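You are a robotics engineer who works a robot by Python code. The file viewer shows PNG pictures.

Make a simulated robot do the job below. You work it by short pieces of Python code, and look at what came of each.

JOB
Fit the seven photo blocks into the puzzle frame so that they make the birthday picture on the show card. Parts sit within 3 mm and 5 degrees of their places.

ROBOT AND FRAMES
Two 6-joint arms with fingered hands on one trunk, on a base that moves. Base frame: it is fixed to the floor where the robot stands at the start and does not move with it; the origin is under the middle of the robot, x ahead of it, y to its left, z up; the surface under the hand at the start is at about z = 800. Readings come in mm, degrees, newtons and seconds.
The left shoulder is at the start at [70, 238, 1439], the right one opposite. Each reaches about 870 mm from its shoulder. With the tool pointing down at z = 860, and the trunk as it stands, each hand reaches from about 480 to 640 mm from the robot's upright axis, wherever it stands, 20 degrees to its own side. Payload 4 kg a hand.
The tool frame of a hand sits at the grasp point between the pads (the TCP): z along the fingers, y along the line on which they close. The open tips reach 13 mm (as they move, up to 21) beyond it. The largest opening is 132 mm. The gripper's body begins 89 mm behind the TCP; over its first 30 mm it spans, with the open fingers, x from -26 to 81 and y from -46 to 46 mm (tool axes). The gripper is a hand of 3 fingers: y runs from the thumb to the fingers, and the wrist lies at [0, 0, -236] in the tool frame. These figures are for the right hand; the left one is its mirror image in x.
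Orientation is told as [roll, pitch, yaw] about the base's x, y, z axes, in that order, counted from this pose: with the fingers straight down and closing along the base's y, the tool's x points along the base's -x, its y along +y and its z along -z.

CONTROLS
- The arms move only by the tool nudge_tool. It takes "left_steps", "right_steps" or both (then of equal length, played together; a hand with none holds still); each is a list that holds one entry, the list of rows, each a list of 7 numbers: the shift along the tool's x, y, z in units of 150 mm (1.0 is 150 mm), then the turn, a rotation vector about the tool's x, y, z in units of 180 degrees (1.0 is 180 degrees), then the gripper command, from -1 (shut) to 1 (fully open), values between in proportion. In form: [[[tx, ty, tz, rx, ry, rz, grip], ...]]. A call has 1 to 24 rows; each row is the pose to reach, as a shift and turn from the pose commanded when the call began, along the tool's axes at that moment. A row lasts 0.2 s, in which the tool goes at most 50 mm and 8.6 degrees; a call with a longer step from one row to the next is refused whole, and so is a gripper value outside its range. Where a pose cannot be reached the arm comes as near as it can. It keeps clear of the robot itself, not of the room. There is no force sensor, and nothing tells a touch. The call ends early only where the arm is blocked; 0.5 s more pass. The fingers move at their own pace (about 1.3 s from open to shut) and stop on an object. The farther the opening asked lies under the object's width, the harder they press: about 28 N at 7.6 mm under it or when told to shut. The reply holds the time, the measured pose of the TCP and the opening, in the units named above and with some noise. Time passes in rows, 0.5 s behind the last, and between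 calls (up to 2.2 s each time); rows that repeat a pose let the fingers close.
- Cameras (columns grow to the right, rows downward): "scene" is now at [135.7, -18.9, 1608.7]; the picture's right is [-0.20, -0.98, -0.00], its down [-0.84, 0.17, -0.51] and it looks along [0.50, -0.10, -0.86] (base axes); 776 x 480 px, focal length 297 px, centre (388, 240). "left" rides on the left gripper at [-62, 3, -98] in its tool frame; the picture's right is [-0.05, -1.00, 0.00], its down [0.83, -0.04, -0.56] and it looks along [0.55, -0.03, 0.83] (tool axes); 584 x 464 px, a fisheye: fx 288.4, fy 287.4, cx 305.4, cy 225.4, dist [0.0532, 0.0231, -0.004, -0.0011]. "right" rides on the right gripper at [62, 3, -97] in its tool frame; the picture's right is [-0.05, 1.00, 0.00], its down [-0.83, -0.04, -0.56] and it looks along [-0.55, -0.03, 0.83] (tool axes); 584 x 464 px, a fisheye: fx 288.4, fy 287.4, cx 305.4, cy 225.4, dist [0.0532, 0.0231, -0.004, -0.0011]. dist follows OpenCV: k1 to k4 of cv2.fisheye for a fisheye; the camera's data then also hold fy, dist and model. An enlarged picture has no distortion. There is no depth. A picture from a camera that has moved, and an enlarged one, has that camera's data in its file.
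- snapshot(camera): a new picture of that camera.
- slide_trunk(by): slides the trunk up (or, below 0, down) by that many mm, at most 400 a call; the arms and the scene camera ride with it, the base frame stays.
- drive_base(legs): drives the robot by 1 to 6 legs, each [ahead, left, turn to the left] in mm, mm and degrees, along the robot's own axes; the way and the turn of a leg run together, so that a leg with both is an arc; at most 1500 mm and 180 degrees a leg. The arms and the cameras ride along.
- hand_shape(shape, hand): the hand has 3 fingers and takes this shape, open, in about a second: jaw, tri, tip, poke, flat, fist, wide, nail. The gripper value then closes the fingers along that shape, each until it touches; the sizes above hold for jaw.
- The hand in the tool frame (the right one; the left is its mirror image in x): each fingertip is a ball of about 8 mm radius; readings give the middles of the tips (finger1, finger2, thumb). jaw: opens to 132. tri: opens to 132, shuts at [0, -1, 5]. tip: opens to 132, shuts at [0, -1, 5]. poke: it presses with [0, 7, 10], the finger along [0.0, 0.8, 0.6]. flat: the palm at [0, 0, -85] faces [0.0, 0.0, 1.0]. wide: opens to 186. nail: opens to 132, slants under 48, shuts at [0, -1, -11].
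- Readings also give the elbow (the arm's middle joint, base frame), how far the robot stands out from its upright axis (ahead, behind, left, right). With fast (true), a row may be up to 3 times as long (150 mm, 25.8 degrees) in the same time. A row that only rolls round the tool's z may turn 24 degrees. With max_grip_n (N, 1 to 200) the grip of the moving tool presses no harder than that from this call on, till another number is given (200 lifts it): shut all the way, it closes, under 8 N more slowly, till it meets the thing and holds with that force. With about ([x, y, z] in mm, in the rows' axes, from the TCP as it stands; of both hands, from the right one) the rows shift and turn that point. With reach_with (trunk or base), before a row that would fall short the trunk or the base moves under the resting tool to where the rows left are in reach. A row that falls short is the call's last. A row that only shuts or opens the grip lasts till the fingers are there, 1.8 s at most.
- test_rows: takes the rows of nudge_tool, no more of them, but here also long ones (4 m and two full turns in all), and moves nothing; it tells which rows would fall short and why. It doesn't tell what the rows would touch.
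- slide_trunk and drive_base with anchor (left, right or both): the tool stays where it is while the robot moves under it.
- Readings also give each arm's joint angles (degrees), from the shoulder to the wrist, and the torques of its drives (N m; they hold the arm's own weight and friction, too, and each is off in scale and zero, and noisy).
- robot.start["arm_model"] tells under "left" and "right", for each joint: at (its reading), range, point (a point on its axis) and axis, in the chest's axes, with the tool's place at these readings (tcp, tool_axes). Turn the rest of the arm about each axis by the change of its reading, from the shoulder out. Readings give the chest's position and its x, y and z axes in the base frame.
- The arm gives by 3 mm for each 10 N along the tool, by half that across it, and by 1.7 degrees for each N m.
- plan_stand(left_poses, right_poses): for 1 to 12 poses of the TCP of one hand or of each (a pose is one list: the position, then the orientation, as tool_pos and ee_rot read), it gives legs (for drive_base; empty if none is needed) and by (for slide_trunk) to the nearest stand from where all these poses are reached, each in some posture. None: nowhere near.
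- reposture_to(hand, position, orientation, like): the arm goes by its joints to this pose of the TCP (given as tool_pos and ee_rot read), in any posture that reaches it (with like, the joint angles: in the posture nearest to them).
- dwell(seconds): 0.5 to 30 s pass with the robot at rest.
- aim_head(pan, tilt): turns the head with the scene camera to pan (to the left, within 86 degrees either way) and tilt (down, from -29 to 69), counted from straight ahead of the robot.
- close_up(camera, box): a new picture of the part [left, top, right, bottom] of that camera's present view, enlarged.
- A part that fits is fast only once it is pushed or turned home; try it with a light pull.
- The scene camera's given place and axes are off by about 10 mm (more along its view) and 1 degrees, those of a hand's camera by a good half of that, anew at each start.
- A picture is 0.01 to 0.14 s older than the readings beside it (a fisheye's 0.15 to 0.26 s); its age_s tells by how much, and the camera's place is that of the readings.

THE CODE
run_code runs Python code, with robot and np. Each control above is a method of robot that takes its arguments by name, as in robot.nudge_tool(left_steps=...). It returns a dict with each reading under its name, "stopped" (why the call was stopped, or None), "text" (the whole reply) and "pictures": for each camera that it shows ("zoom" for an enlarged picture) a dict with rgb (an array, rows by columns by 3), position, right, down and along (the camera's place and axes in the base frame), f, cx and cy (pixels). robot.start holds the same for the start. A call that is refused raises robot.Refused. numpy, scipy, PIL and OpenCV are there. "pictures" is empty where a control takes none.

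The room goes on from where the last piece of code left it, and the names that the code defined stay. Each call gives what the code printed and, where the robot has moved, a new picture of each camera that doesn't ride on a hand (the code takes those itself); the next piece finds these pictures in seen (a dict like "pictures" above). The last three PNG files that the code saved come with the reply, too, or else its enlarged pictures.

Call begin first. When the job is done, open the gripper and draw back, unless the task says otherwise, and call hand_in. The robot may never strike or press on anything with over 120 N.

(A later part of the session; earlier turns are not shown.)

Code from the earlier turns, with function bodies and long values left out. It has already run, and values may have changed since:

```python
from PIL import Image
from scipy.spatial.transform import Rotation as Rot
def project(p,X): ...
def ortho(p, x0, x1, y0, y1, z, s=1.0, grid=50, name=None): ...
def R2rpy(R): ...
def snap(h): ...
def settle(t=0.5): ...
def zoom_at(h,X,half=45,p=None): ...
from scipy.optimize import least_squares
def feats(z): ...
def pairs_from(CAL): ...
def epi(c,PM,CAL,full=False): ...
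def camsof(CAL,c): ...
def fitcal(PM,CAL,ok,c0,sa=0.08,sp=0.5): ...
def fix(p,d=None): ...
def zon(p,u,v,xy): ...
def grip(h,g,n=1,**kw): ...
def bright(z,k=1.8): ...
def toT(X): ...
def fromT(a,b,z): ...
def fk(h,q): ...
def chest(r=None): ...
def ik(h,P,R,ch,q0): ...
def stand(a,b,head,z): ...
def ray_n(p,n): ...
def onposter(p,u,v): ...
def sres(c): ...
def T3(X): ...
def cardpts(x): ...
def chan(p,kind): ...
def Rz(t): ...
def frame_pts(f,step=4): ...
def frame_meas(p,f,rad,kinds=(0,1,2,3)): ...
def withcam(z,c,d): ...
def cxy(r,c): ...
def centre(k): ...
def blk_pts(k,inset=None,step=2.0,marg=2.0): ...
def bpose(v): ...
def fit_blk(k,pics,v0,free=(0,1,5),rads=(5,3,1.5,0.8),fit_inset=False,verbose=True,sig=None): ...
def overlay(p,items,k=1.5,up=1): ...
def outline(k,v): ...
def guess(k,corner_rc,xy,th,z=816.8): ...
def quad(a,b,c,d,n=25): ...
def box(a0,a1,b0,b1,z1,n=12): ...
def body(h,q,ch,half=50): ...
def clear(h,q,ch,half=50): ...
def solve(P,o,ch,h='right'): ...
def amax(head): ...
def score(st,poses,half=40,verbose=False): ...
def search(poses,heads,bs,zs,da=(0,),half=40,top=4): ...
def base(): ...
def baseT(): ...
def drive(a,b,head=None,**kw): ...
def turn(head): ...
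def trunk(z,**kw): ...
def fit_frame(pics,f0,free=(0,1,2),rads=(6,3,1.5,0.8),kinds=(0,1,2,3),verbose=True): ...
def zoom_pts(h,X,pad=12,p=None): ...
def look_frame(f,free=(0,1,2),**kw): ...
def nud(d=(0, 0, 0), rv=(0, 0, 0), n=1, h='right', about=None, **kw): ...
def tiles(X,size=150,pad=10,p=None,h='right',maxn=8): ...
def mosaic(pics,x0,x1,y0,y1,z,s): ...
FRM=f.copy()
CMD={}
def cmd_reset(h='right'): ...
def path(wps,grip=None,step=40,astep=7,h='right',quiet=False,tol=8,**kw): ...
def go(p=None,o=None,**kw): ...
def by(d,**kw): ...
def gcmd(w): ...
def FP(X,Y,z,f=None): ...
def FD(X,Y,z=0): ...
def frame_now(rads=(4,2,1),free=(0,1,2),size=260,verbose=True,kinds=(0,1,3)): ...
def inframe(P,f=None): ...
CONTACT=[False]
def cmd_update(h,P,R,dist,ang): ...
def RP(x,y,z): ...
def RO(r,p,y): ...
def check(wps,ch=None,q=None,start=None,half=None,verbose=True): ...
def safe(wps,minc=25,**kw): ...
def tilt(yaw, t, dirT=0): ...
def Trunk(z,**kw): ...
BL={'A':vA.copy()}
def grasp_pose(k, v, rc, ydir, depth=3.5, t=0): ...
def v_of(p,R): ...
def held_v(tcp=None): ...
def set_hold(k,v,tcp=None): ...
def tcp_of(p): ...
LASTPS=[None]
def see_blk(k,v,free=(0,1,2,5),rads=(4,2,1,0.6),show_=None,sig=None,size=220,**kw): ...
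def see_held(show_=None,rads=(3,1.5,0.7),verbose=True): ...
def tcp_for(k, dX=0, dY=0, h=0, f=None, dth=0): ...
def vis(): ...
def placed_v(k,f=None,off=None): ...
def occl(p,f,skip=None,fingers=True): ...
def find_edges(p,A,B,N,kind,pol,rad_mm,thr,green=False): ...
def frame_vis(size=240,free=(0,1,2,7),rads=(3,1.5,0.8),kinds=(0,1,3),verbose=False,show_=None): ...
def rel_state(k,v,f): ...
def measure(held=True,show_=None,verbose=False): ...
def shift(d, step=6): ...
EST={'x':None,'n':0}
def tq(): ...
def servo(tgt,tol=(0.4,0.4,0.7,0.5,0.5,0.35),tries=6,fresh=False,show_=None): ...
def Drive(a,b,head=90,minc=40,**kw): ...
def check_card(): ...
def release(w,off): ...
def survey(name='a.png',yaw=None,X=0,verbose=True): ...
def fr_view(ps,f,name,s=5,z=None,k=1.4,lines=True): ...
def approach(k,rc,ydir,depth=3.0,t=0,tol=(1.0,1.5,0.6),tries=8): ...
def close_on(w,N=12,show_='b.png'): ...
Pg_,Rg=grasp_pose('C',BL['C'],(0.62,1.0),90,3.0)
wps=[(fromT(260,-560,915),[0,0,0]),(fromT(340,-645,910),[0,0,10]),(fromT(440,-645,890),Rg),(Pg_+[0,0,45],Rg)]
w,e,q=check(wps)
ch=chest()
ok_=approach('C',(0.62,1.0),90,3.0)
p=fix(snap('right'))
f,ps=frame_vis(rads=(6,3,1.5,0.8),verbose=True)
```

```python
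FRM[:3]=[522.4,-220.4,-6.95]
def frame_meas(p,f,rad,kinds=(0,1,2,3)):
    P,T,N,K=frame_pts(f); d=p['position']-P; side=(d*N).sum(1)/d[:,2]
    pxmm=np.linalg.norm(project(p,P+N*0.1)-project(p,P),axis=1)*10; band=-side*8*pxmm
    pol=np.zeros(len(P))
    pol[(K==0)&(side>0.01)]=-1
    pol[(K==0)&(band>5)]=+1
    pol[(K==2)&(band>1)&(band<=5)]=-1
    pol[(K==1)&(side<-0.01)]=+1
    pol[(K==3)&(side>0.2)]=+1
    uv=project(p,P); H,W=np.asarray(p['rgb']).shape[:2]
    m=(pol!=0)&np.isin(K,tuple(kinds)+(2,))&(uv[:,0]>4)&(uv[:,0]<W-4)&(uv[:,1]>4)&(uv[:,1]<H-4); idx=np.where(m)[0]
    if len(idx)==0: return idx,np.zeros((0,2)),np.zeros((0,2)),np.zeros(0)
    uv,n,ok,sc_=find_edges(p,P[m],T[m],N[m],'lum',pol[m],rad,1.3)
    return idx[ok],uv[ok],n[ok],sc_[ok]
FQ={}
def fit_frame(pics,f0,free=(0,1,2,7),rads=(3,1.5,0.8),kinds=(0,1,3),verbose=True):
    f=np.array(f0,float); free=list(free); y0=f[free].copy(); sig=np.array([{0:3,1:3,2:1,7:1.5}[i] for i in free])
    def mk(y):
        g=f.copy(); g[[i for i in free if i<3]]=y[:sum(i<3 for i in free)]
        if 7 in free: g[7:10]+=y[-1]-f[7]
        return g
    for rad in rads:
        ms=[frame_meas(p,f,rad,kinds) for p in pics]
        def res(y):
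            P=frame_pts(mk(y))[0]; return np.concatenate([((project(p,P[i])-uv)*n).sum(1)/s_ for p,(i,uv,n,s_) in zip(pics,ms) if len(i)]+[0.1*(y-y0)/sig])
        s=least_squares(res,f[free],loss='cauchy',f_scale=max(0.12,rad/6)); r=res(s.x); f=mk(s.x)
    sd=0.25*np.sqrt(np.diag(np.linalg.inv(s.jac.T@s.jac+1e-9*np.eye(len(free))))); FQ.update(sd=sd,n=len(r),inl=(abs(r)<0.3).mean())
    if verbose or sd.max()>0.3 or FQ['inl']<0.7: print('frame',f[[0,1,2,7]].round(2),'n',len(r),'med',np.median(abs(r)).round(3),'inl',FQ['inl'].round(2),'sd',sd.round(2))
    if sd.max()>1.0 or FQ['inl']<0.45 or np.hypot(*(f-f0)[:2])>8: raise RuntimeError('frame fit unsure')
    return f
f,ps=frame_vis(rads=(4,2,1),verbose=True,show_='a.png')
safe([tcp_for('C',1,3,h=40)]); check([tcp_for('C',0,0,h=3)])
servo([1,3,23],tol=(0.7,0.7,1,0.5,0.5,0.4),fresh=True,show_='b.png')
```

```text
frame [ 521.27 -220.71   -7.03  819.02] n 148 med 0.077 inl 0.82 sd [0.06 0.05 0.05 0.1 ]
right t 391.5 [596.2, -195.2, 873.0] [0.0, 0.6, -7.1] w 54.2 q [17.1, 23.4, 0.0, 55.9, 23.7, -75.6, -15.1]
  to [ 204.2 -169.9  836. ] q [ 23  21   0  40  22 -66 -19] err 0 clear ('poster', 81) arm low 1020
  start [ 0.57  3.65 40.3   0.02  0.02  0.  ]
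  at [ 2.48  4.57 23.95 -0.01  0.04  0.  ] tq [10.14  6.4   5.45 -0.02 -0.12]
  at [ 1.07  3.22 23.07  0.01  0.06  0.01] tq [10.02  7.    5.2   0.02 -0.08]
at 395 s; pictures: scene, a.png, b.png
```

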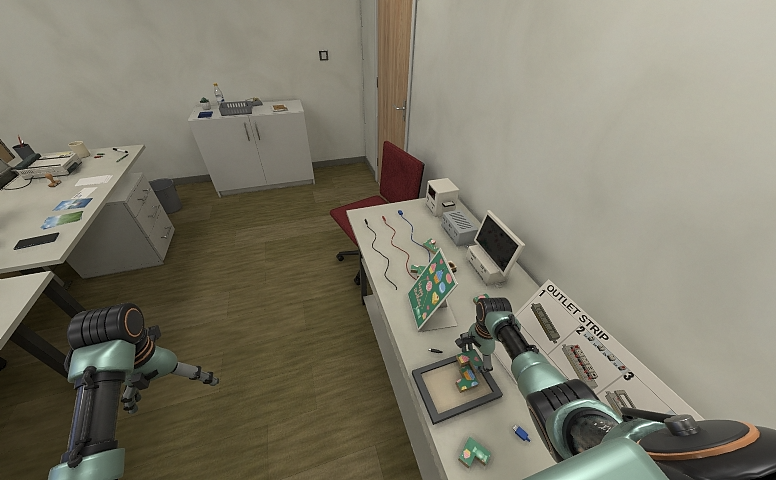

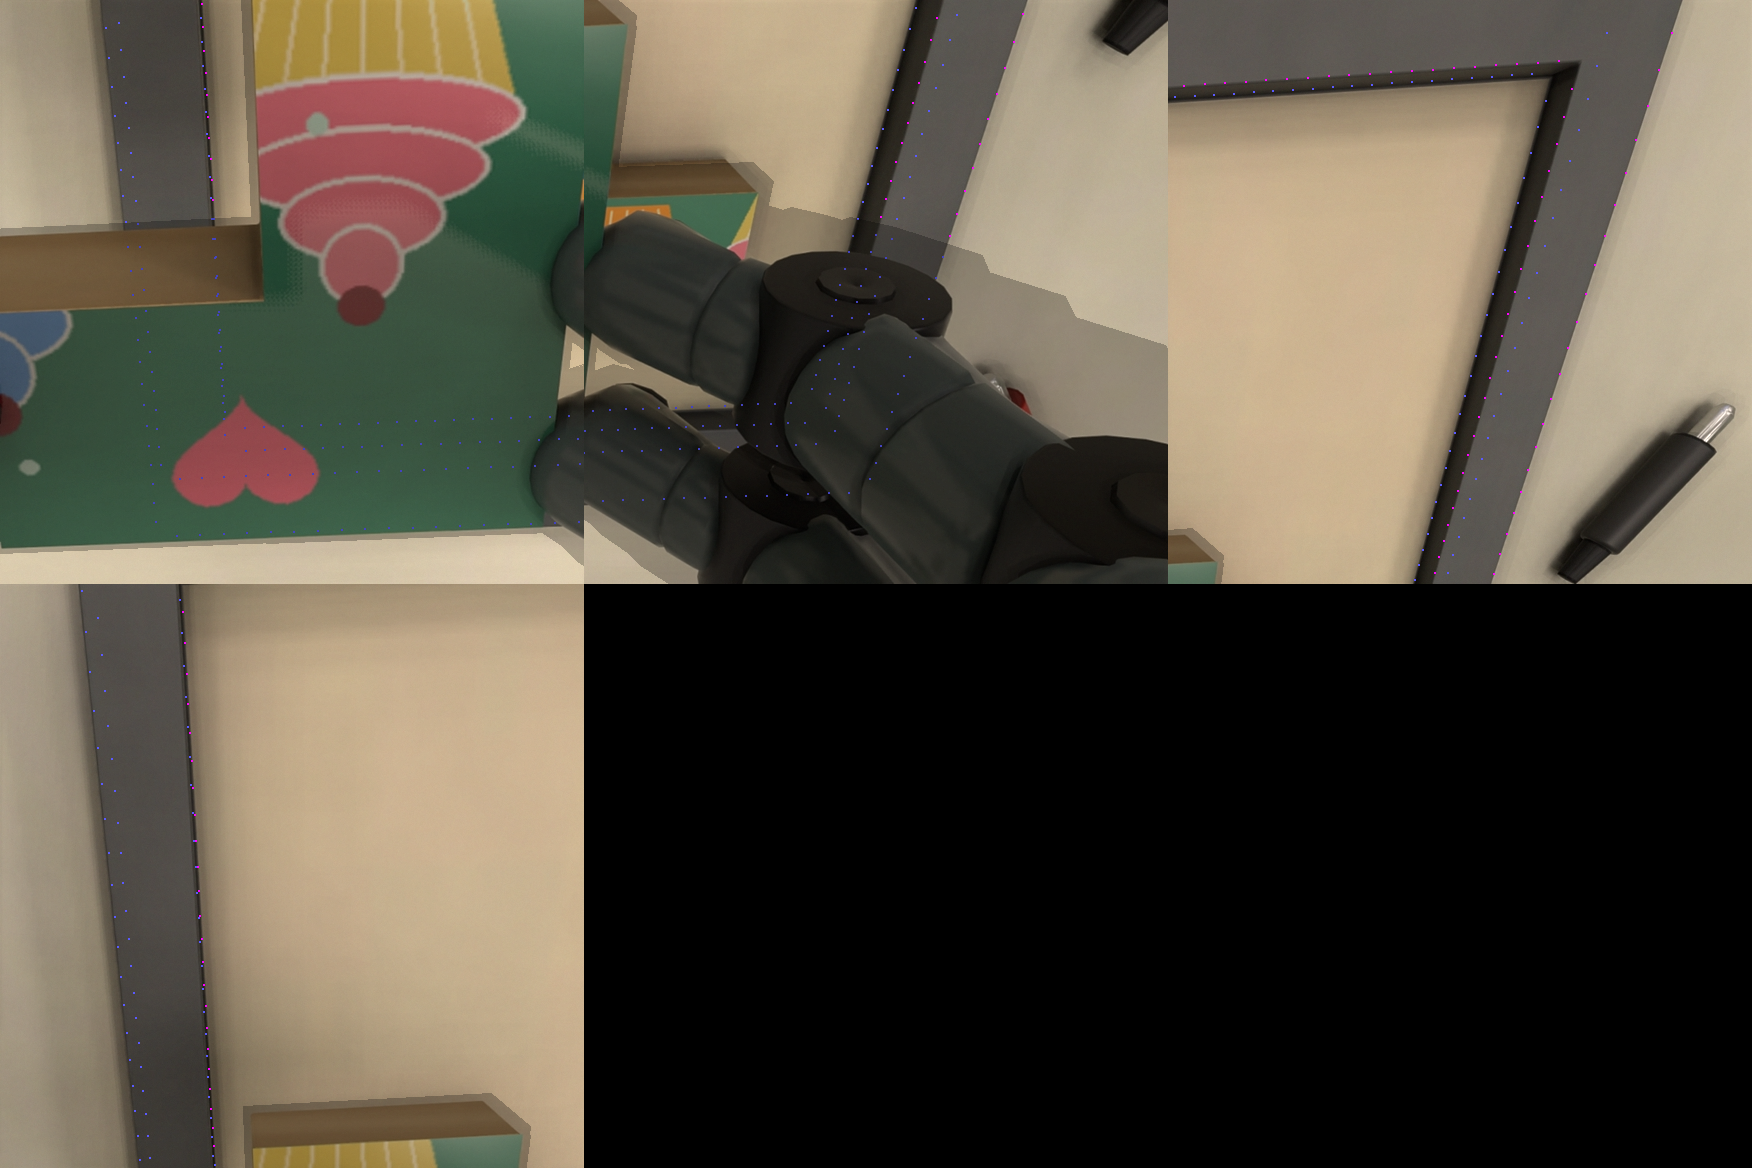

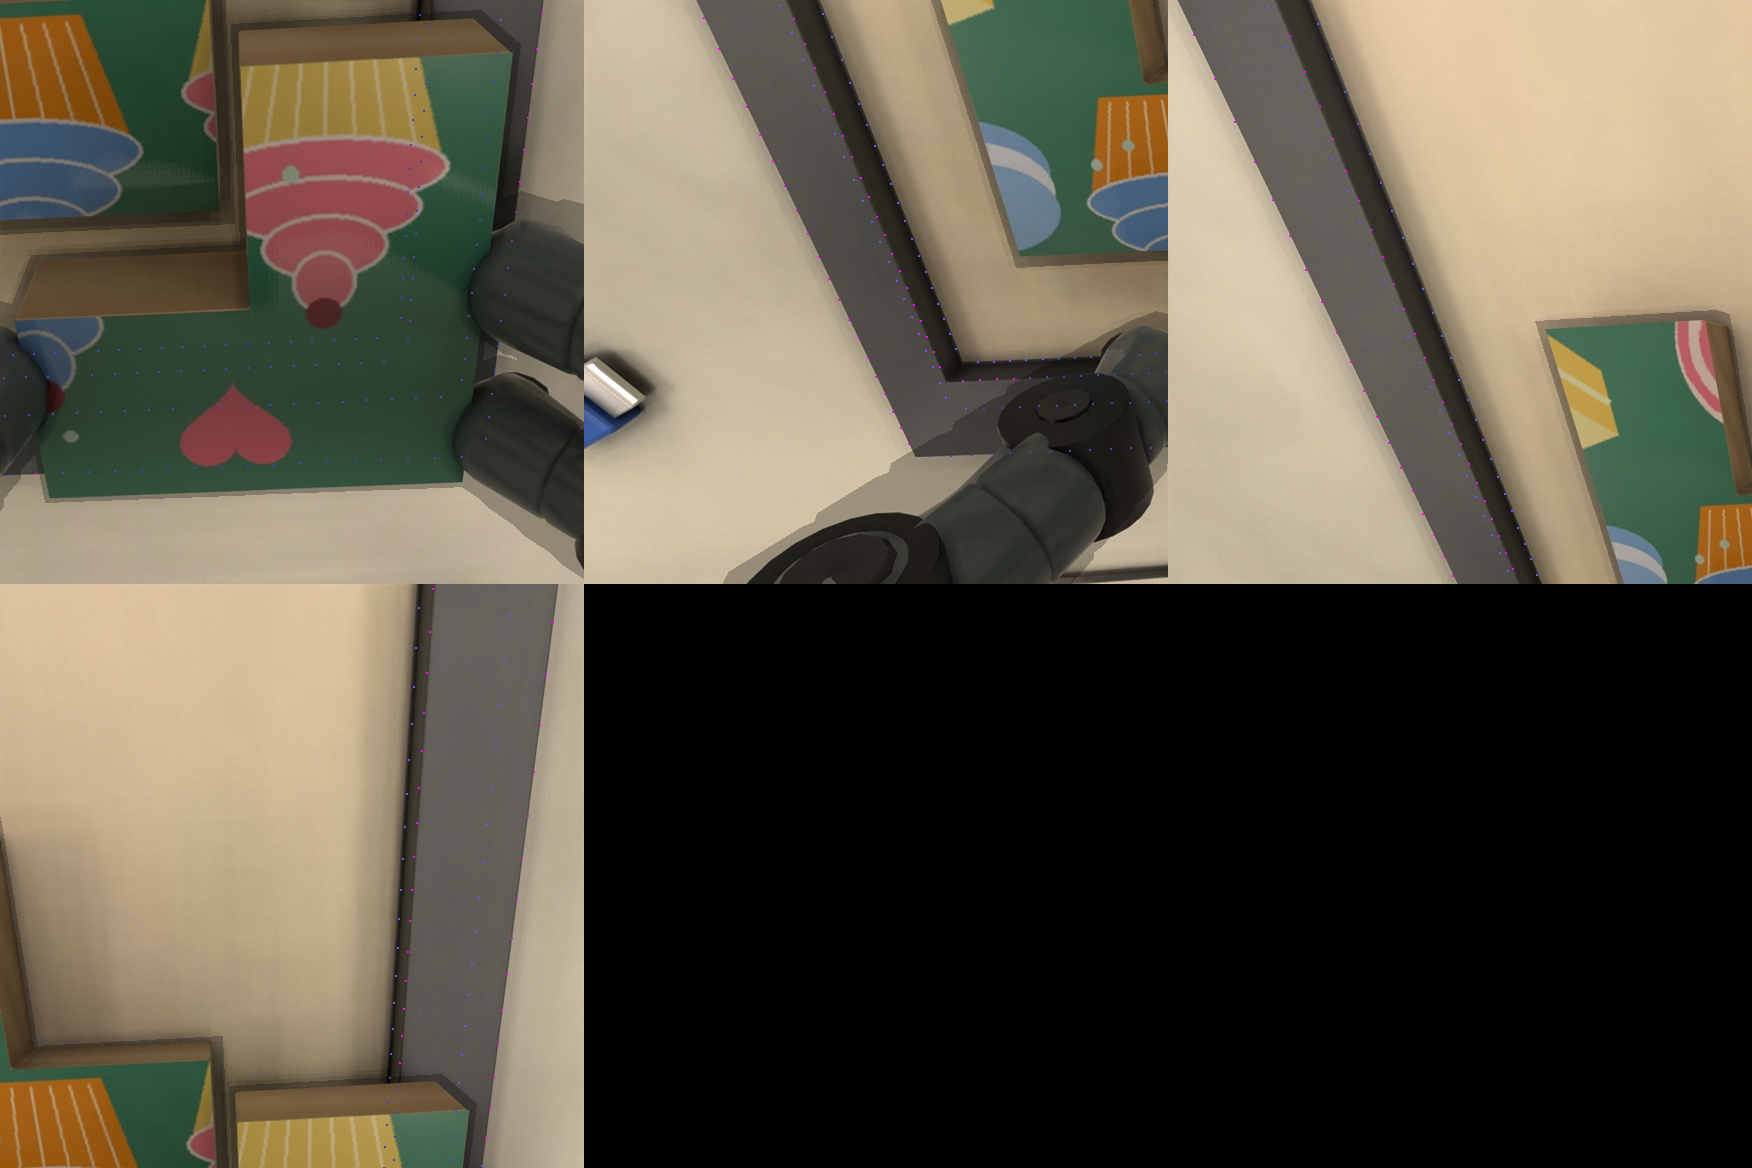

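```python
servo([0.5,2.5,11.5],tol=(1,1,1,0.6,0.6,0.5),tries=2)
servo([-0.8,-0.3,10.5],tol=(0.6,0.5,1,0.6,0.6,0.4),tries=4)
servo([-0.8,-0.3,6.5],tol=(1,1,1,0.6,0.6,0.6),tries=1)
p=fix(snap('right')); Image.fromarray(overlay(p,[],up=2)).save('a.png')
```

```text
at [ 1.77  3.31 11.22 -0.2   0.6   0.01] tq [ 9.99  6.06  5.11  0.06 -0.09]
  at [ 0.56  2.67 11.02 -0.01 -0.03  0.03] tq [ 9.97  5.58  6.5   0.   -0.11]
  at [-0.97 -0.48  9.7   0.05 -0.01  0.04] tq [10.21  6.82  5.32  0.03 -0.15]
  at [-0.97 -0.45  6.26  0.   -0.    0.06] tq [ 9.79  6.82  5.28 -0.04 -0.07]
at 400 s; pictures: scene, a.png
```

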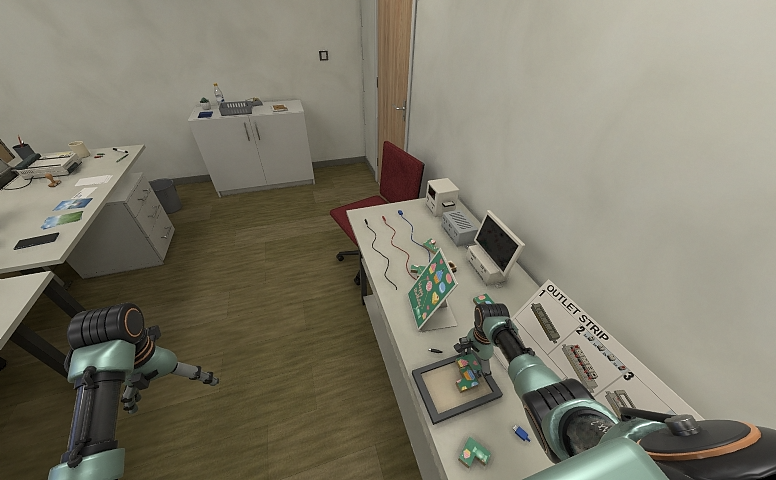

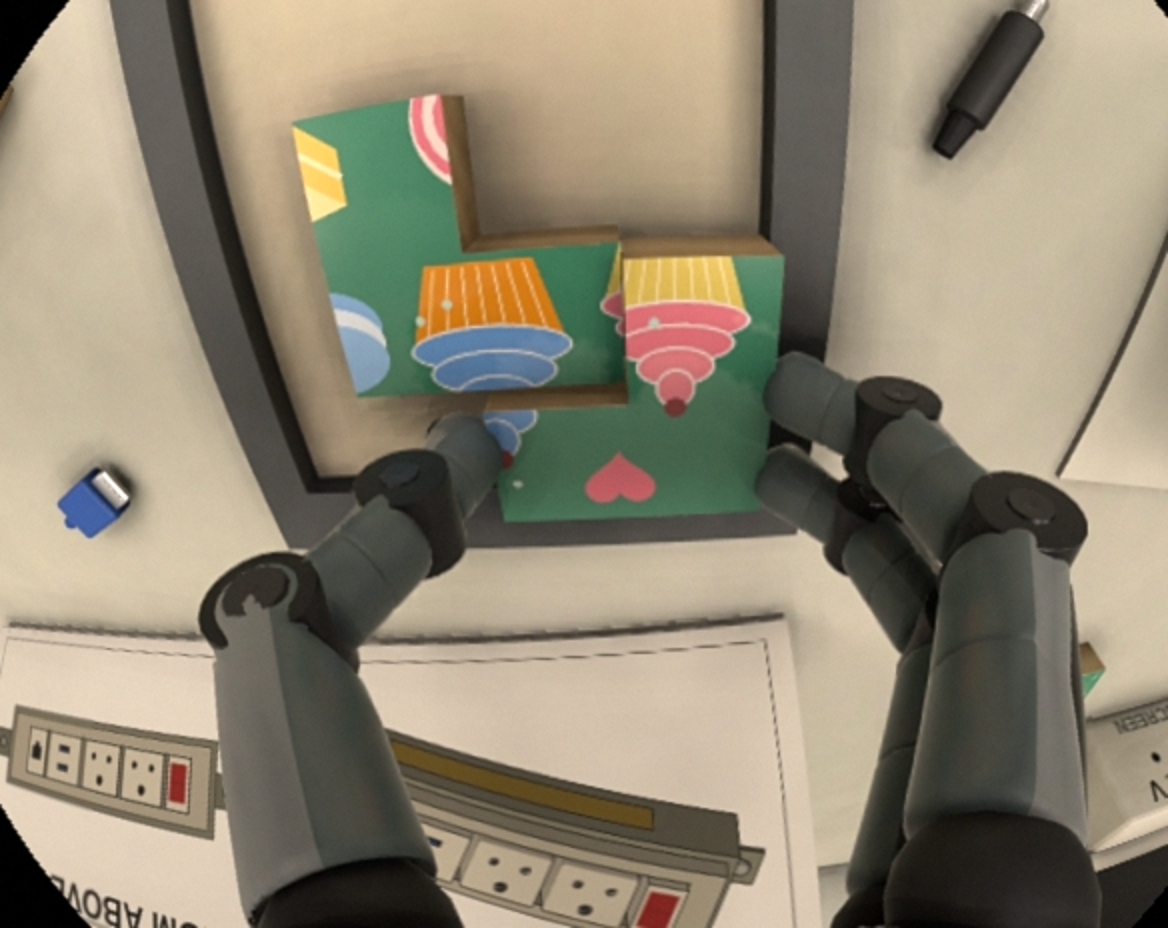

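```python
servo([0.6,0.6,3.6],tol=(0.5,0.5,0.8,0.7,0.7,0.5),tries=4)
release(70,EST['m'][[0,1,5]]); by([0,0,30],step=10)
f,ps=survey()
```

```text
at [ 0.52  0.49  3.87  0.04 -0.    0.02] tq [10.19  6.72  5.13 -0.01 -0.16]
open 69.9
right t 403.4 [596.2, -199.9, 866.6] [0.3, -0.1, -7.1] w 70.0 q [16.3, 23.0, 0.0, 55.9, 23.0, -74.4, -14.7]
frame [ 521.93 -220.43   -7.01  818.72] n 293 med 0.086 inl 0.88 sd [0.05 0.03 0.03 0.06]
   D [-2.95 -0.36  0.48 -0.09]
   C [ 0.64  0.16  0.78 -0.26]
at 408 s; pictures: scene, a.png
```

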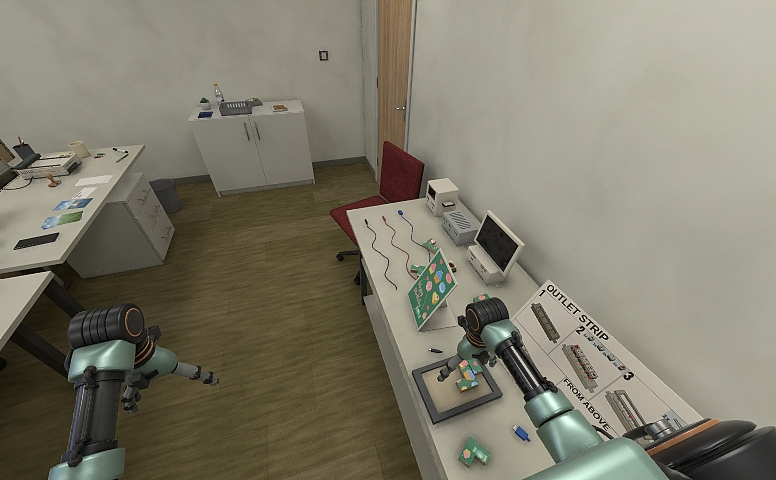

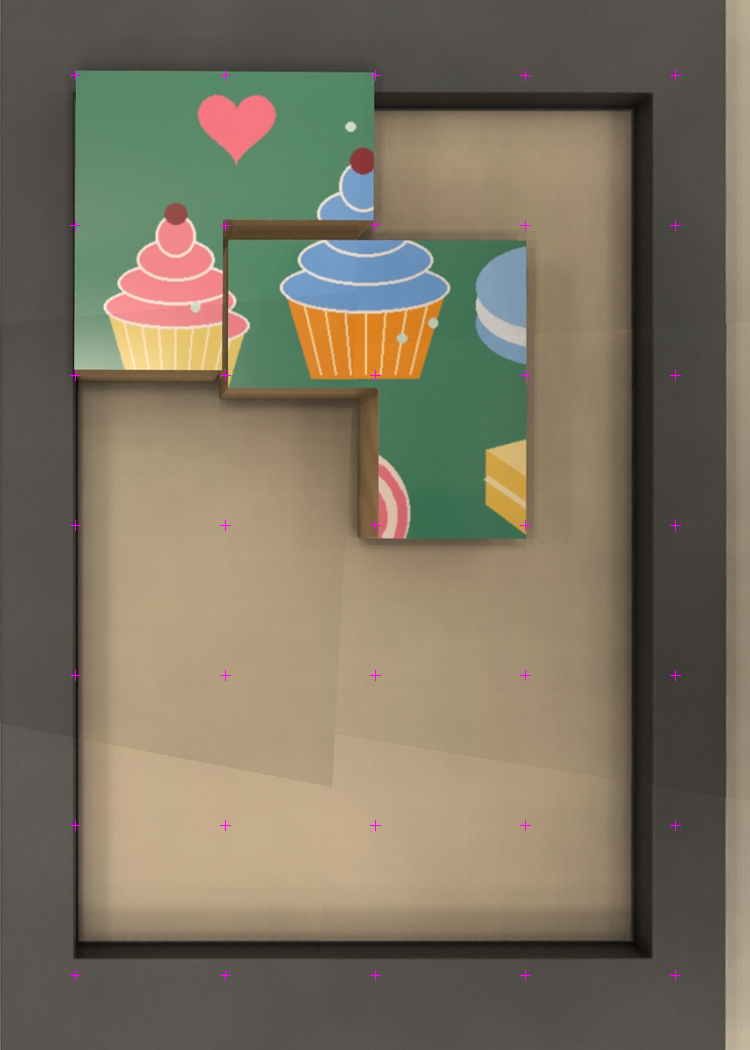

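```python
safe([(fromT(100,-300,960),[0,0,-30])]); settle()
s_=fix(snap('scene')); z=fix(zoom_at('scene',fromT(395,25,817),30,s_)); Ew=fromT(395,25,817)
ortho(z,Ew[0]-90,Ew[0]+90,Ew[1]-100,Ew[1]+100,817.5,4,20,'a.png')
def search(poses,heads,bs,zs,da=(0,),half=40,top=4):
    R=[]
    for hd in heads:
        for d in da:
            for b in bs:
                for z in zs:
                    st=(round(amax(hd)-d),b,hd,z); sh=stand(*st); S=sh[0]+sh[1]@[67,-237,0]
                    ds=[np.linalg.norm(P+[0,0,236]-S) for P,o in poses]
                    if max(ds)>640 or min(ds)<300: continue
                    R.append((round(float(score(st,poses,half)),1),st))
    R.sort(reverse=True)
    for r in R[:top]: print(r)
    if R: score(R[0][1],poses,half,True)
search([(fromT(405,25,820),[0,0,-5]),(fromT(405,25,920),[0,0,-5])],(90,),(-450,-400,-350,-300,-250,-200,-150,-100),(1350,1400,1450,1488),da=(10,),half=60)
```

```text
right t 410.6 [475.1, -311.6, 960.1] [0.1, 0.1, -29.7] w 131.7 q [-14.5, 25.4, 0.0, 110.5, 24.5, -93.9, 29.7]
(10.0, (-220, -200, 90, 1488))
(10.0, (-220, -250, 90, 1488))
(10.0, (-220, -250, 90, 1450))
(10.0, (-220, -300, 90, 1450))
    [405.  25. 820.] [-13  45   0  49  61 -52 -39] 0 monitor 25 arm over table 204
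    [405.  25. 920.] [-38  67   0  77  78 -48 -20] 0 monitor 45 arm over table 304
at 411 s; pictures: scene, a.png
```

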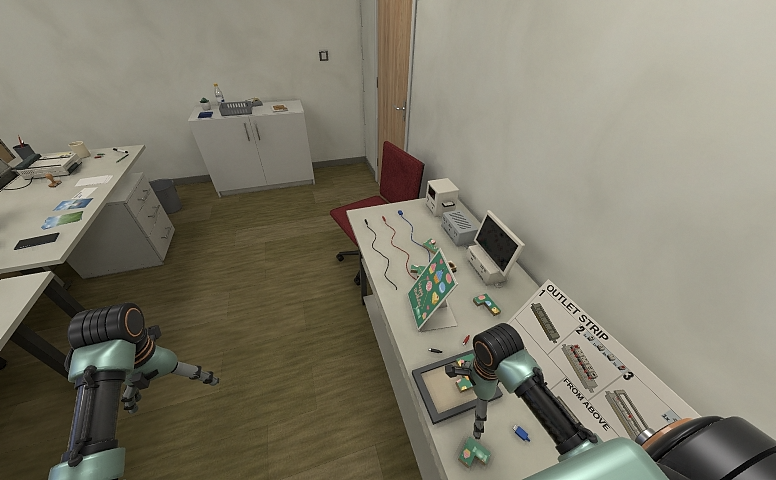

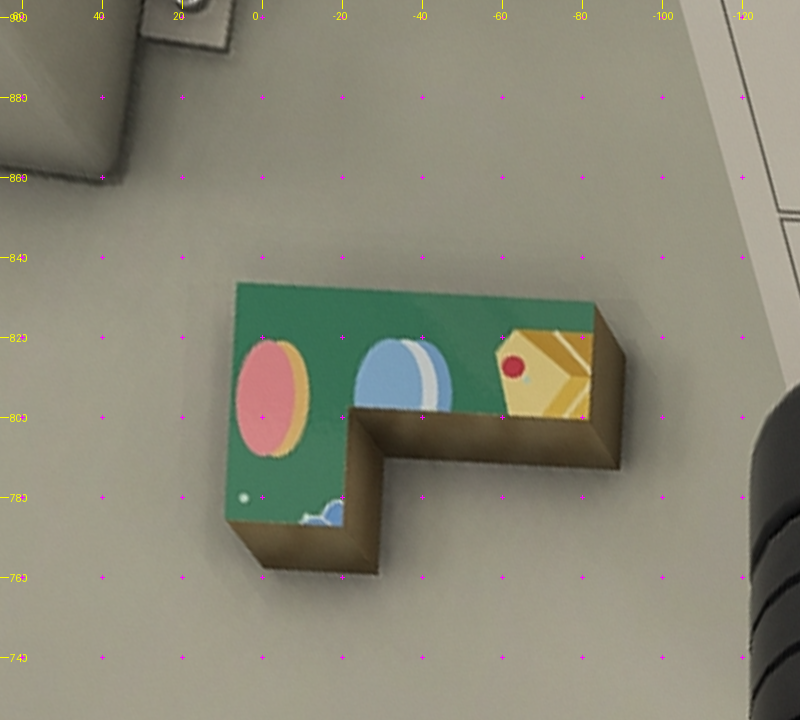

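```python
BL['E']=fit_blk('E',[z],guess('E',(0,4),(833.5,6.3),87,817.5),rads=(3,1.5,0.8))
GE=((1.5,3.36),0)
Pg_,Rg=grasp_pose('E',BL['E'],*GE,2.7); print(T3(Pg_),R2rpy(Rg))
grip('right',gcmd(106))
b0=baseT(); P1=fromT(310,b0[1]+400,1060)
w,e,q=check([(fromT(150,b0[1]+420,1030),Rg),(P1,Rg)])
for bb in (-330,):
    ch=stand(-225,bb,90,1488); S=fromT(325,bb+400,1060)
    print([clear('right',q,stand(-240+15*u,b0[1]+(bb-b0[1])*u,90,1488),61) for u in np.linspace(0,1,8)])
    w,e,q2=check([(fromT(385,25,1030),Rg),(fromT(390,25,940),Rg)],ch,q,(S,Rg))
    check([(Pg_+[0,0,45],Rg),(Pg_,Rg)],stand(-225,bb,90,1420),q2,(fromT(390,25,872),Rg))
```

```text
fit E [809.49 -29.58 817.5    0.     0.    86.83   0.27] n 114 of 140 med 0.042 inl 1.0
[393.5  21.8 822. ] [ 0.          0.         -3.17007756]
  to [ 150. -224. 1030.] q [   2   33    0  103   34 -102    2] err 0 clear ('card', 130) arm low 1155
  to [ 310. -244. 1060.] q [ -5  62   0  89  62 -85  -6] err 0 clear ('poster', 107) arm low 1244
[('poster', 108), ('poster', 103), ('poster', 99), ('card', 97), ('card', 91), ('card', 88), ('card', 85), ('card', 81)]
  to [ 385.   25. 1030.] q [-15  70   0  81  72 -72 -14] err 0 clear ('poster', 59) arm low 1214
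  to [390.  25. 940.] q [ -3  52   0  65  55 -72 -26] err 0 clear ('poster', 46) arm low 1124
  to [393.5  21.8 866. ] q [ -2  51   0  63  55 -71 -27] err 0 clear ('monitor', 44) arm low 1051
  to [393.5  21.8 822. ] q [  4  45   0  51  50 -67 -34] err 0 clear ('monitor', 39) arm low 1006
at 413 s; pictures: scene
```

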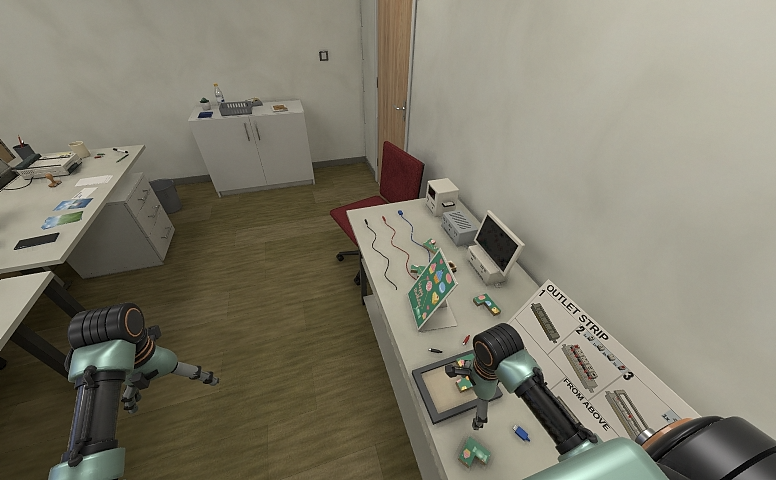

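```python
safe([(fromT(150,b0[1]+420,1030),Rg),(P1,Rg)])
Drive(-230,-330)
safe([(fromT(385,25,1030),Rg),(fromT(390,25,940),Rg)])
Trunk(1422); settle(); BL['E']=see_blk('E',BL['E'],rads=(8,4,2,1,0.6))
p=fix(snap('right')); Image.fromarray(overlay(p,[(outline('E',BL['E']),(255,0,255))],up=2)).save('a.png')
Pg_,Rg=grasp_pose('E',BL['E'],*GE,2.7); check([(Pg_,Rg)])
```

```text
right t 415.8 [690.4, -288.0, 1060.4] [0.0, 0.3, -3.2] w 105.5 q [-6.2, 63.5, 0.0, 90.4, 63.7, -84.0, -5.2]
base [-231.3 -335.2   90.4] tcp [ 317.3   69.3 1058. ] chest z 1488.5
right t 420.3 [810.8, -31.4, 940.6] [-0.1, 0.0, -3.2] w 105.5 q [-4.1, 53.0, 0.0, 65.0, 57.2, -71.3, -25.9]
chest [143.8, -291.6, 1424.4] tcp [390.  24. 875.]
fit E [809.37 -29.13 817.67   0.     0.    86.85   0.27] n 113 of 140 med 0.017 inl 1.0
  to [393.3  22.3 822. ] q [  5  45   0  49  50 -67 -36] err 0 clear ('monitor', 39) arm low 1006
at 422 s; pictures: scene, a.png
```

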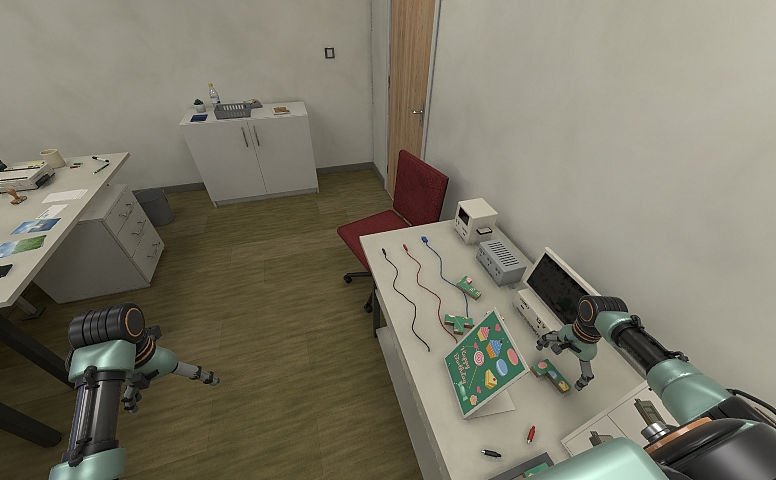

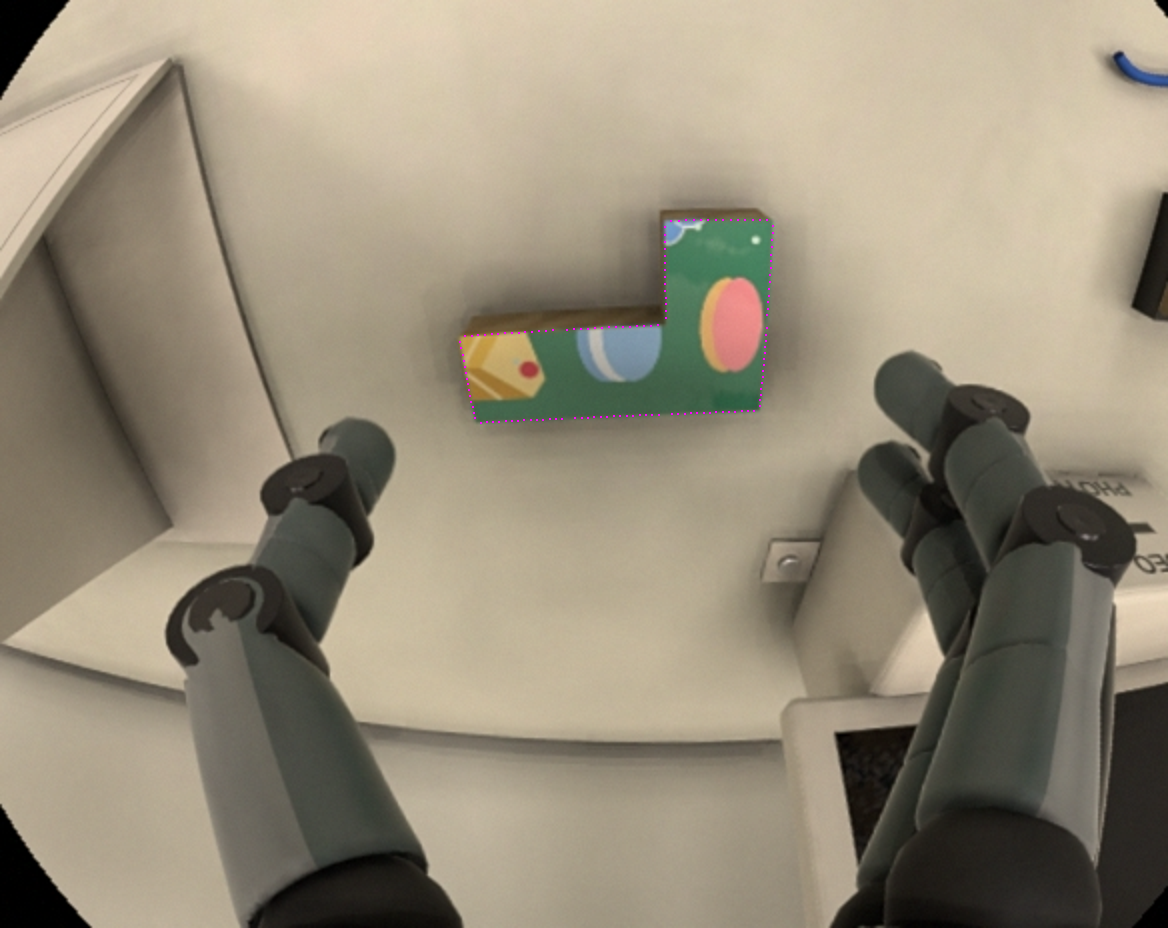

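```python
GE=((1.5,3.42),0)
ok_=approach('E',*GE,2.8)
if ok_:
    close_on(90); by([0,0,30],step=10); settle(); see_held('b.png')
```

```text
err in tool axes [ 0.35  0.02 -1.01] [-0.   -0.04  0.  ]
  err in tool axes [-0.37 -0.63  0.13] [ 0.02 -0.09  0.01]
width 84.0 [[11.8, 50.2, 5.4], [-12.8, 50.5, 5.2], [0.1, -52.2, 4.8]]
fit E [809.51 -29.82 817.95   0.07  -0.14  86.89   0.27] n 107 of 280 med 0.018 inl 0.99
  in hand: moved [-0.   -0.12 -0.21] [-0.17  0.06 -0.03] p [4.72 6.75 3.83]
right t 429.7 [814.9, -36.6, 850.7] [0.0, 0.0, -3.3] w 83.3 q [-0.7, 49.7, 0.0, 58.8, 54.3, -69.6, -30.0]
fit E [809.01 -30.22 847.6   -0.05  -0.22  86.97   0.27] n 112 of 280 med 0.019 inl 0.98
  in hand: moved [-0.03 -0.06  0.14] [-0.09 -0.12 -0.  ] p [4.7  6.69 3.96]
at 430 s; pictures: scene, b.png
```

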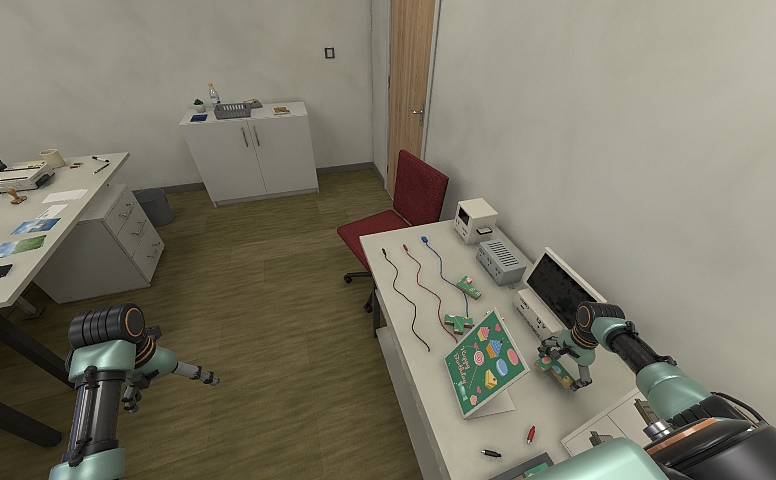

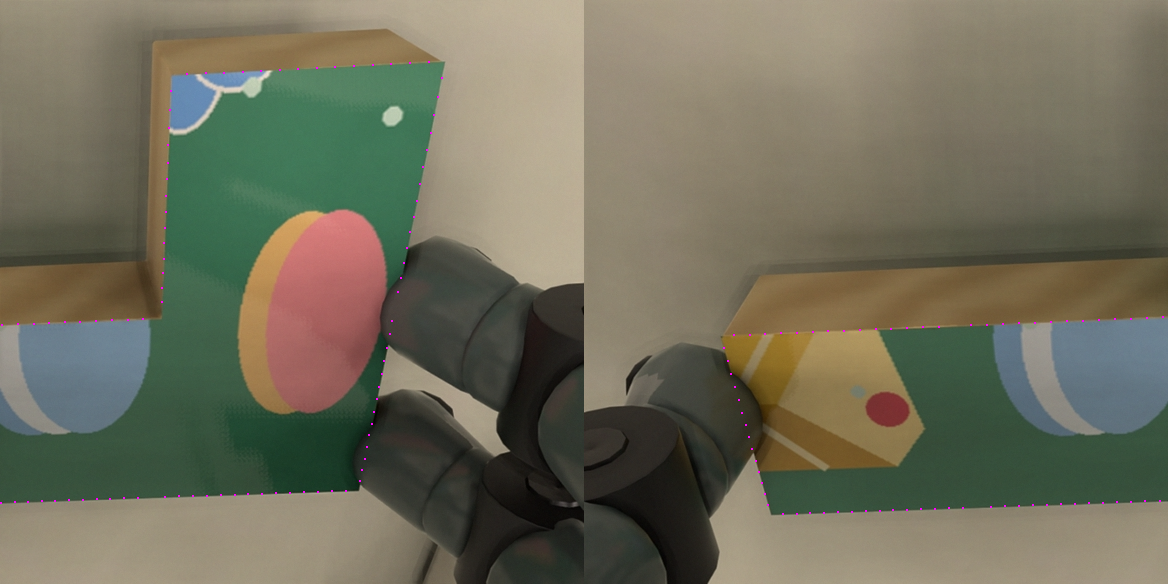

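```python
Trunk(1488); safe([(fromT(385,25,1030),None),(fromT(325,50,1060),None)])
Drive(-240,-640)
safe([(fromT(170,-240,1000),None),(fromT(150,-240,940),[0,0,-97])]); settle(); see_held()
f,ps=frame_vis(rads=(5,2,1),verbose=True); FRM[:3]=f[:3]
safe([tcp_for('E',1,-3,h=40)]); check([tcp_for('E',0,0,h=3)])
servo([0.5,-3.5,23],tol=(0.7,0.7,1,0.5,0.5,0.4),fresh=True,show_='a.png')
```

```text
chest [143.7, -292.1, 1486.1] tcp [394.5  24.3 915. ]
right t 433.1 [749.1, -0.1, 1060.3] [-0.1, 0.0, -3.3] w 83.2 q [-15.2, 72.5, 0.0, 92.9, 71.7, -75.7, -2.2]
base [-241.4 -634.1   90. ] tcp [ 317.2 -254.9 1061. ] chest z 1485.6
right t 440.4 [532.7, -259.4, 939.5] [-0.1, 0.0, -96.8] w 83.0 q [-4.7, 28.6, 0.0, 95.6, 28.6, -90.0, 91.0]
fit E [ 539.46 -255.76  936.25   -0.01   -0.18   -6.81    0.27] n 101 of 280 med 0.026 inl 0.99
  in hand: moved [-0.29 -0.1  -0.  ] [-0.01  0.09 -0.02] p [4.4  6.59 3.96]
frame [ 521.93 -220.81   -7.09  819.64] n 246 med 0.065 inl 0.86 sd [0.04 0.03 0.03 0.06]
right t 441.8 [566.0, -272.4, 872.2] [-0.4, 0.0, -97.3] w 83.0 q [-3.1, 27.7, 0.0, 80.0, 28.7, -78.1, 84.0]
  to [ 180.8 -243.8  836. ] q [  1  24   0  70  26 -72  80] err 0 clear ('poster', 105) arm low 1020
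  start [ 3.69 -3.58 39.88 -0.18 -0.21 -0.25]
  at [-0.29 -3.41 21.83 -0.12 -0.08 -0.24] tq [ 5.9   7.6   5.38  0.07 -0.06]
  at [ 0.38 -3.58 22.7  -0.06  0.33  0.25] tq [ 6.32  7.07  5.64 -0.02 -0.13]
at 445 s; pictures: scene, a.png
```

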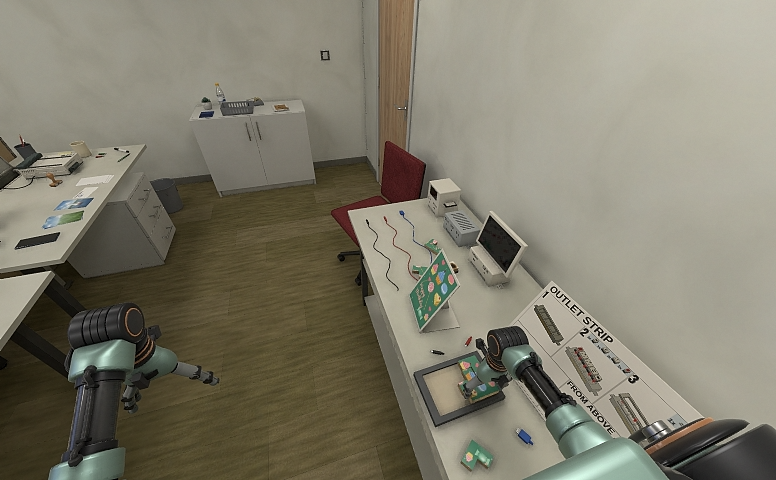

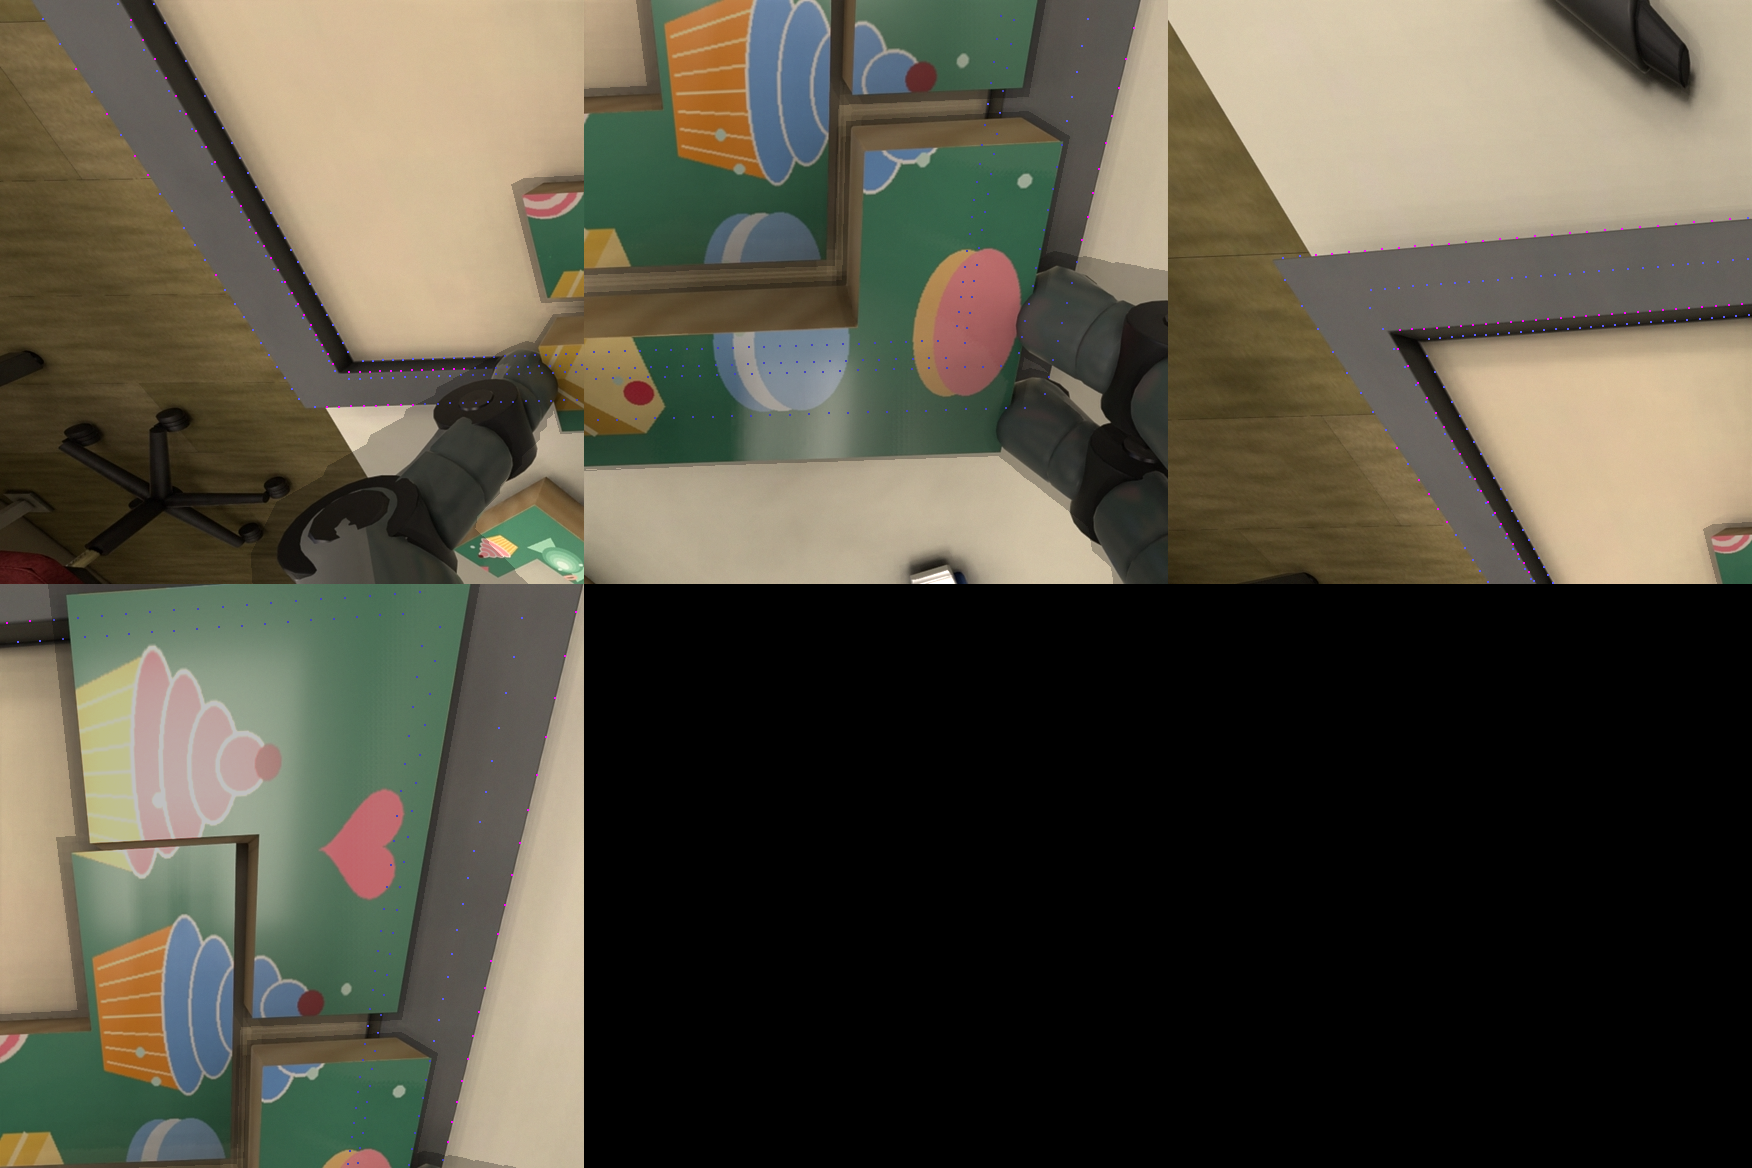

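```python
def insert(out,inn,hs=(11.5,10.5,6.3)):
    servo([*out,hs[0]],tol=(1.5,1.5,1.2,0.6,0.6,0.5),tries=2)
    ok=servo([*inn,hs[1]],tol=(0.6,0.55,1.2,0.6,0.6,0.35),tries=5)
    if not ok: print('not aligned'); return False
    servo([*inn,hs[2]],tol=(1,1,1,0.6,0.6,0.6),tries=1)
    m=EST['m']; return m[2]<7.6 and abs(m[3:5]).max()<1.2
ok_=insert((0.5,-3.5),(-0.8,0.4)); print(ok_)
p=fix(snap('right')); Image.fromarray(overlay(p,[],up=2)).save('a.png')
```

```text
at [-0.63 -3.34 11.16  0.42  0.06  0.22] tq [ 6.07  6.74  5.63  0.04 -0.08]
  at [-1.37  0.66 10.46 -0.37 -0.01 -0.23] tq [ 7.06  7.    5.69  0.03 -0.04]
  at [-1.32  1.26  6.54  0.03 -0.32  0.29] tq [ 6.06  7.19  5.74  0.01 -0.08]
True
at 448 s; pictures: scene, a.png
```

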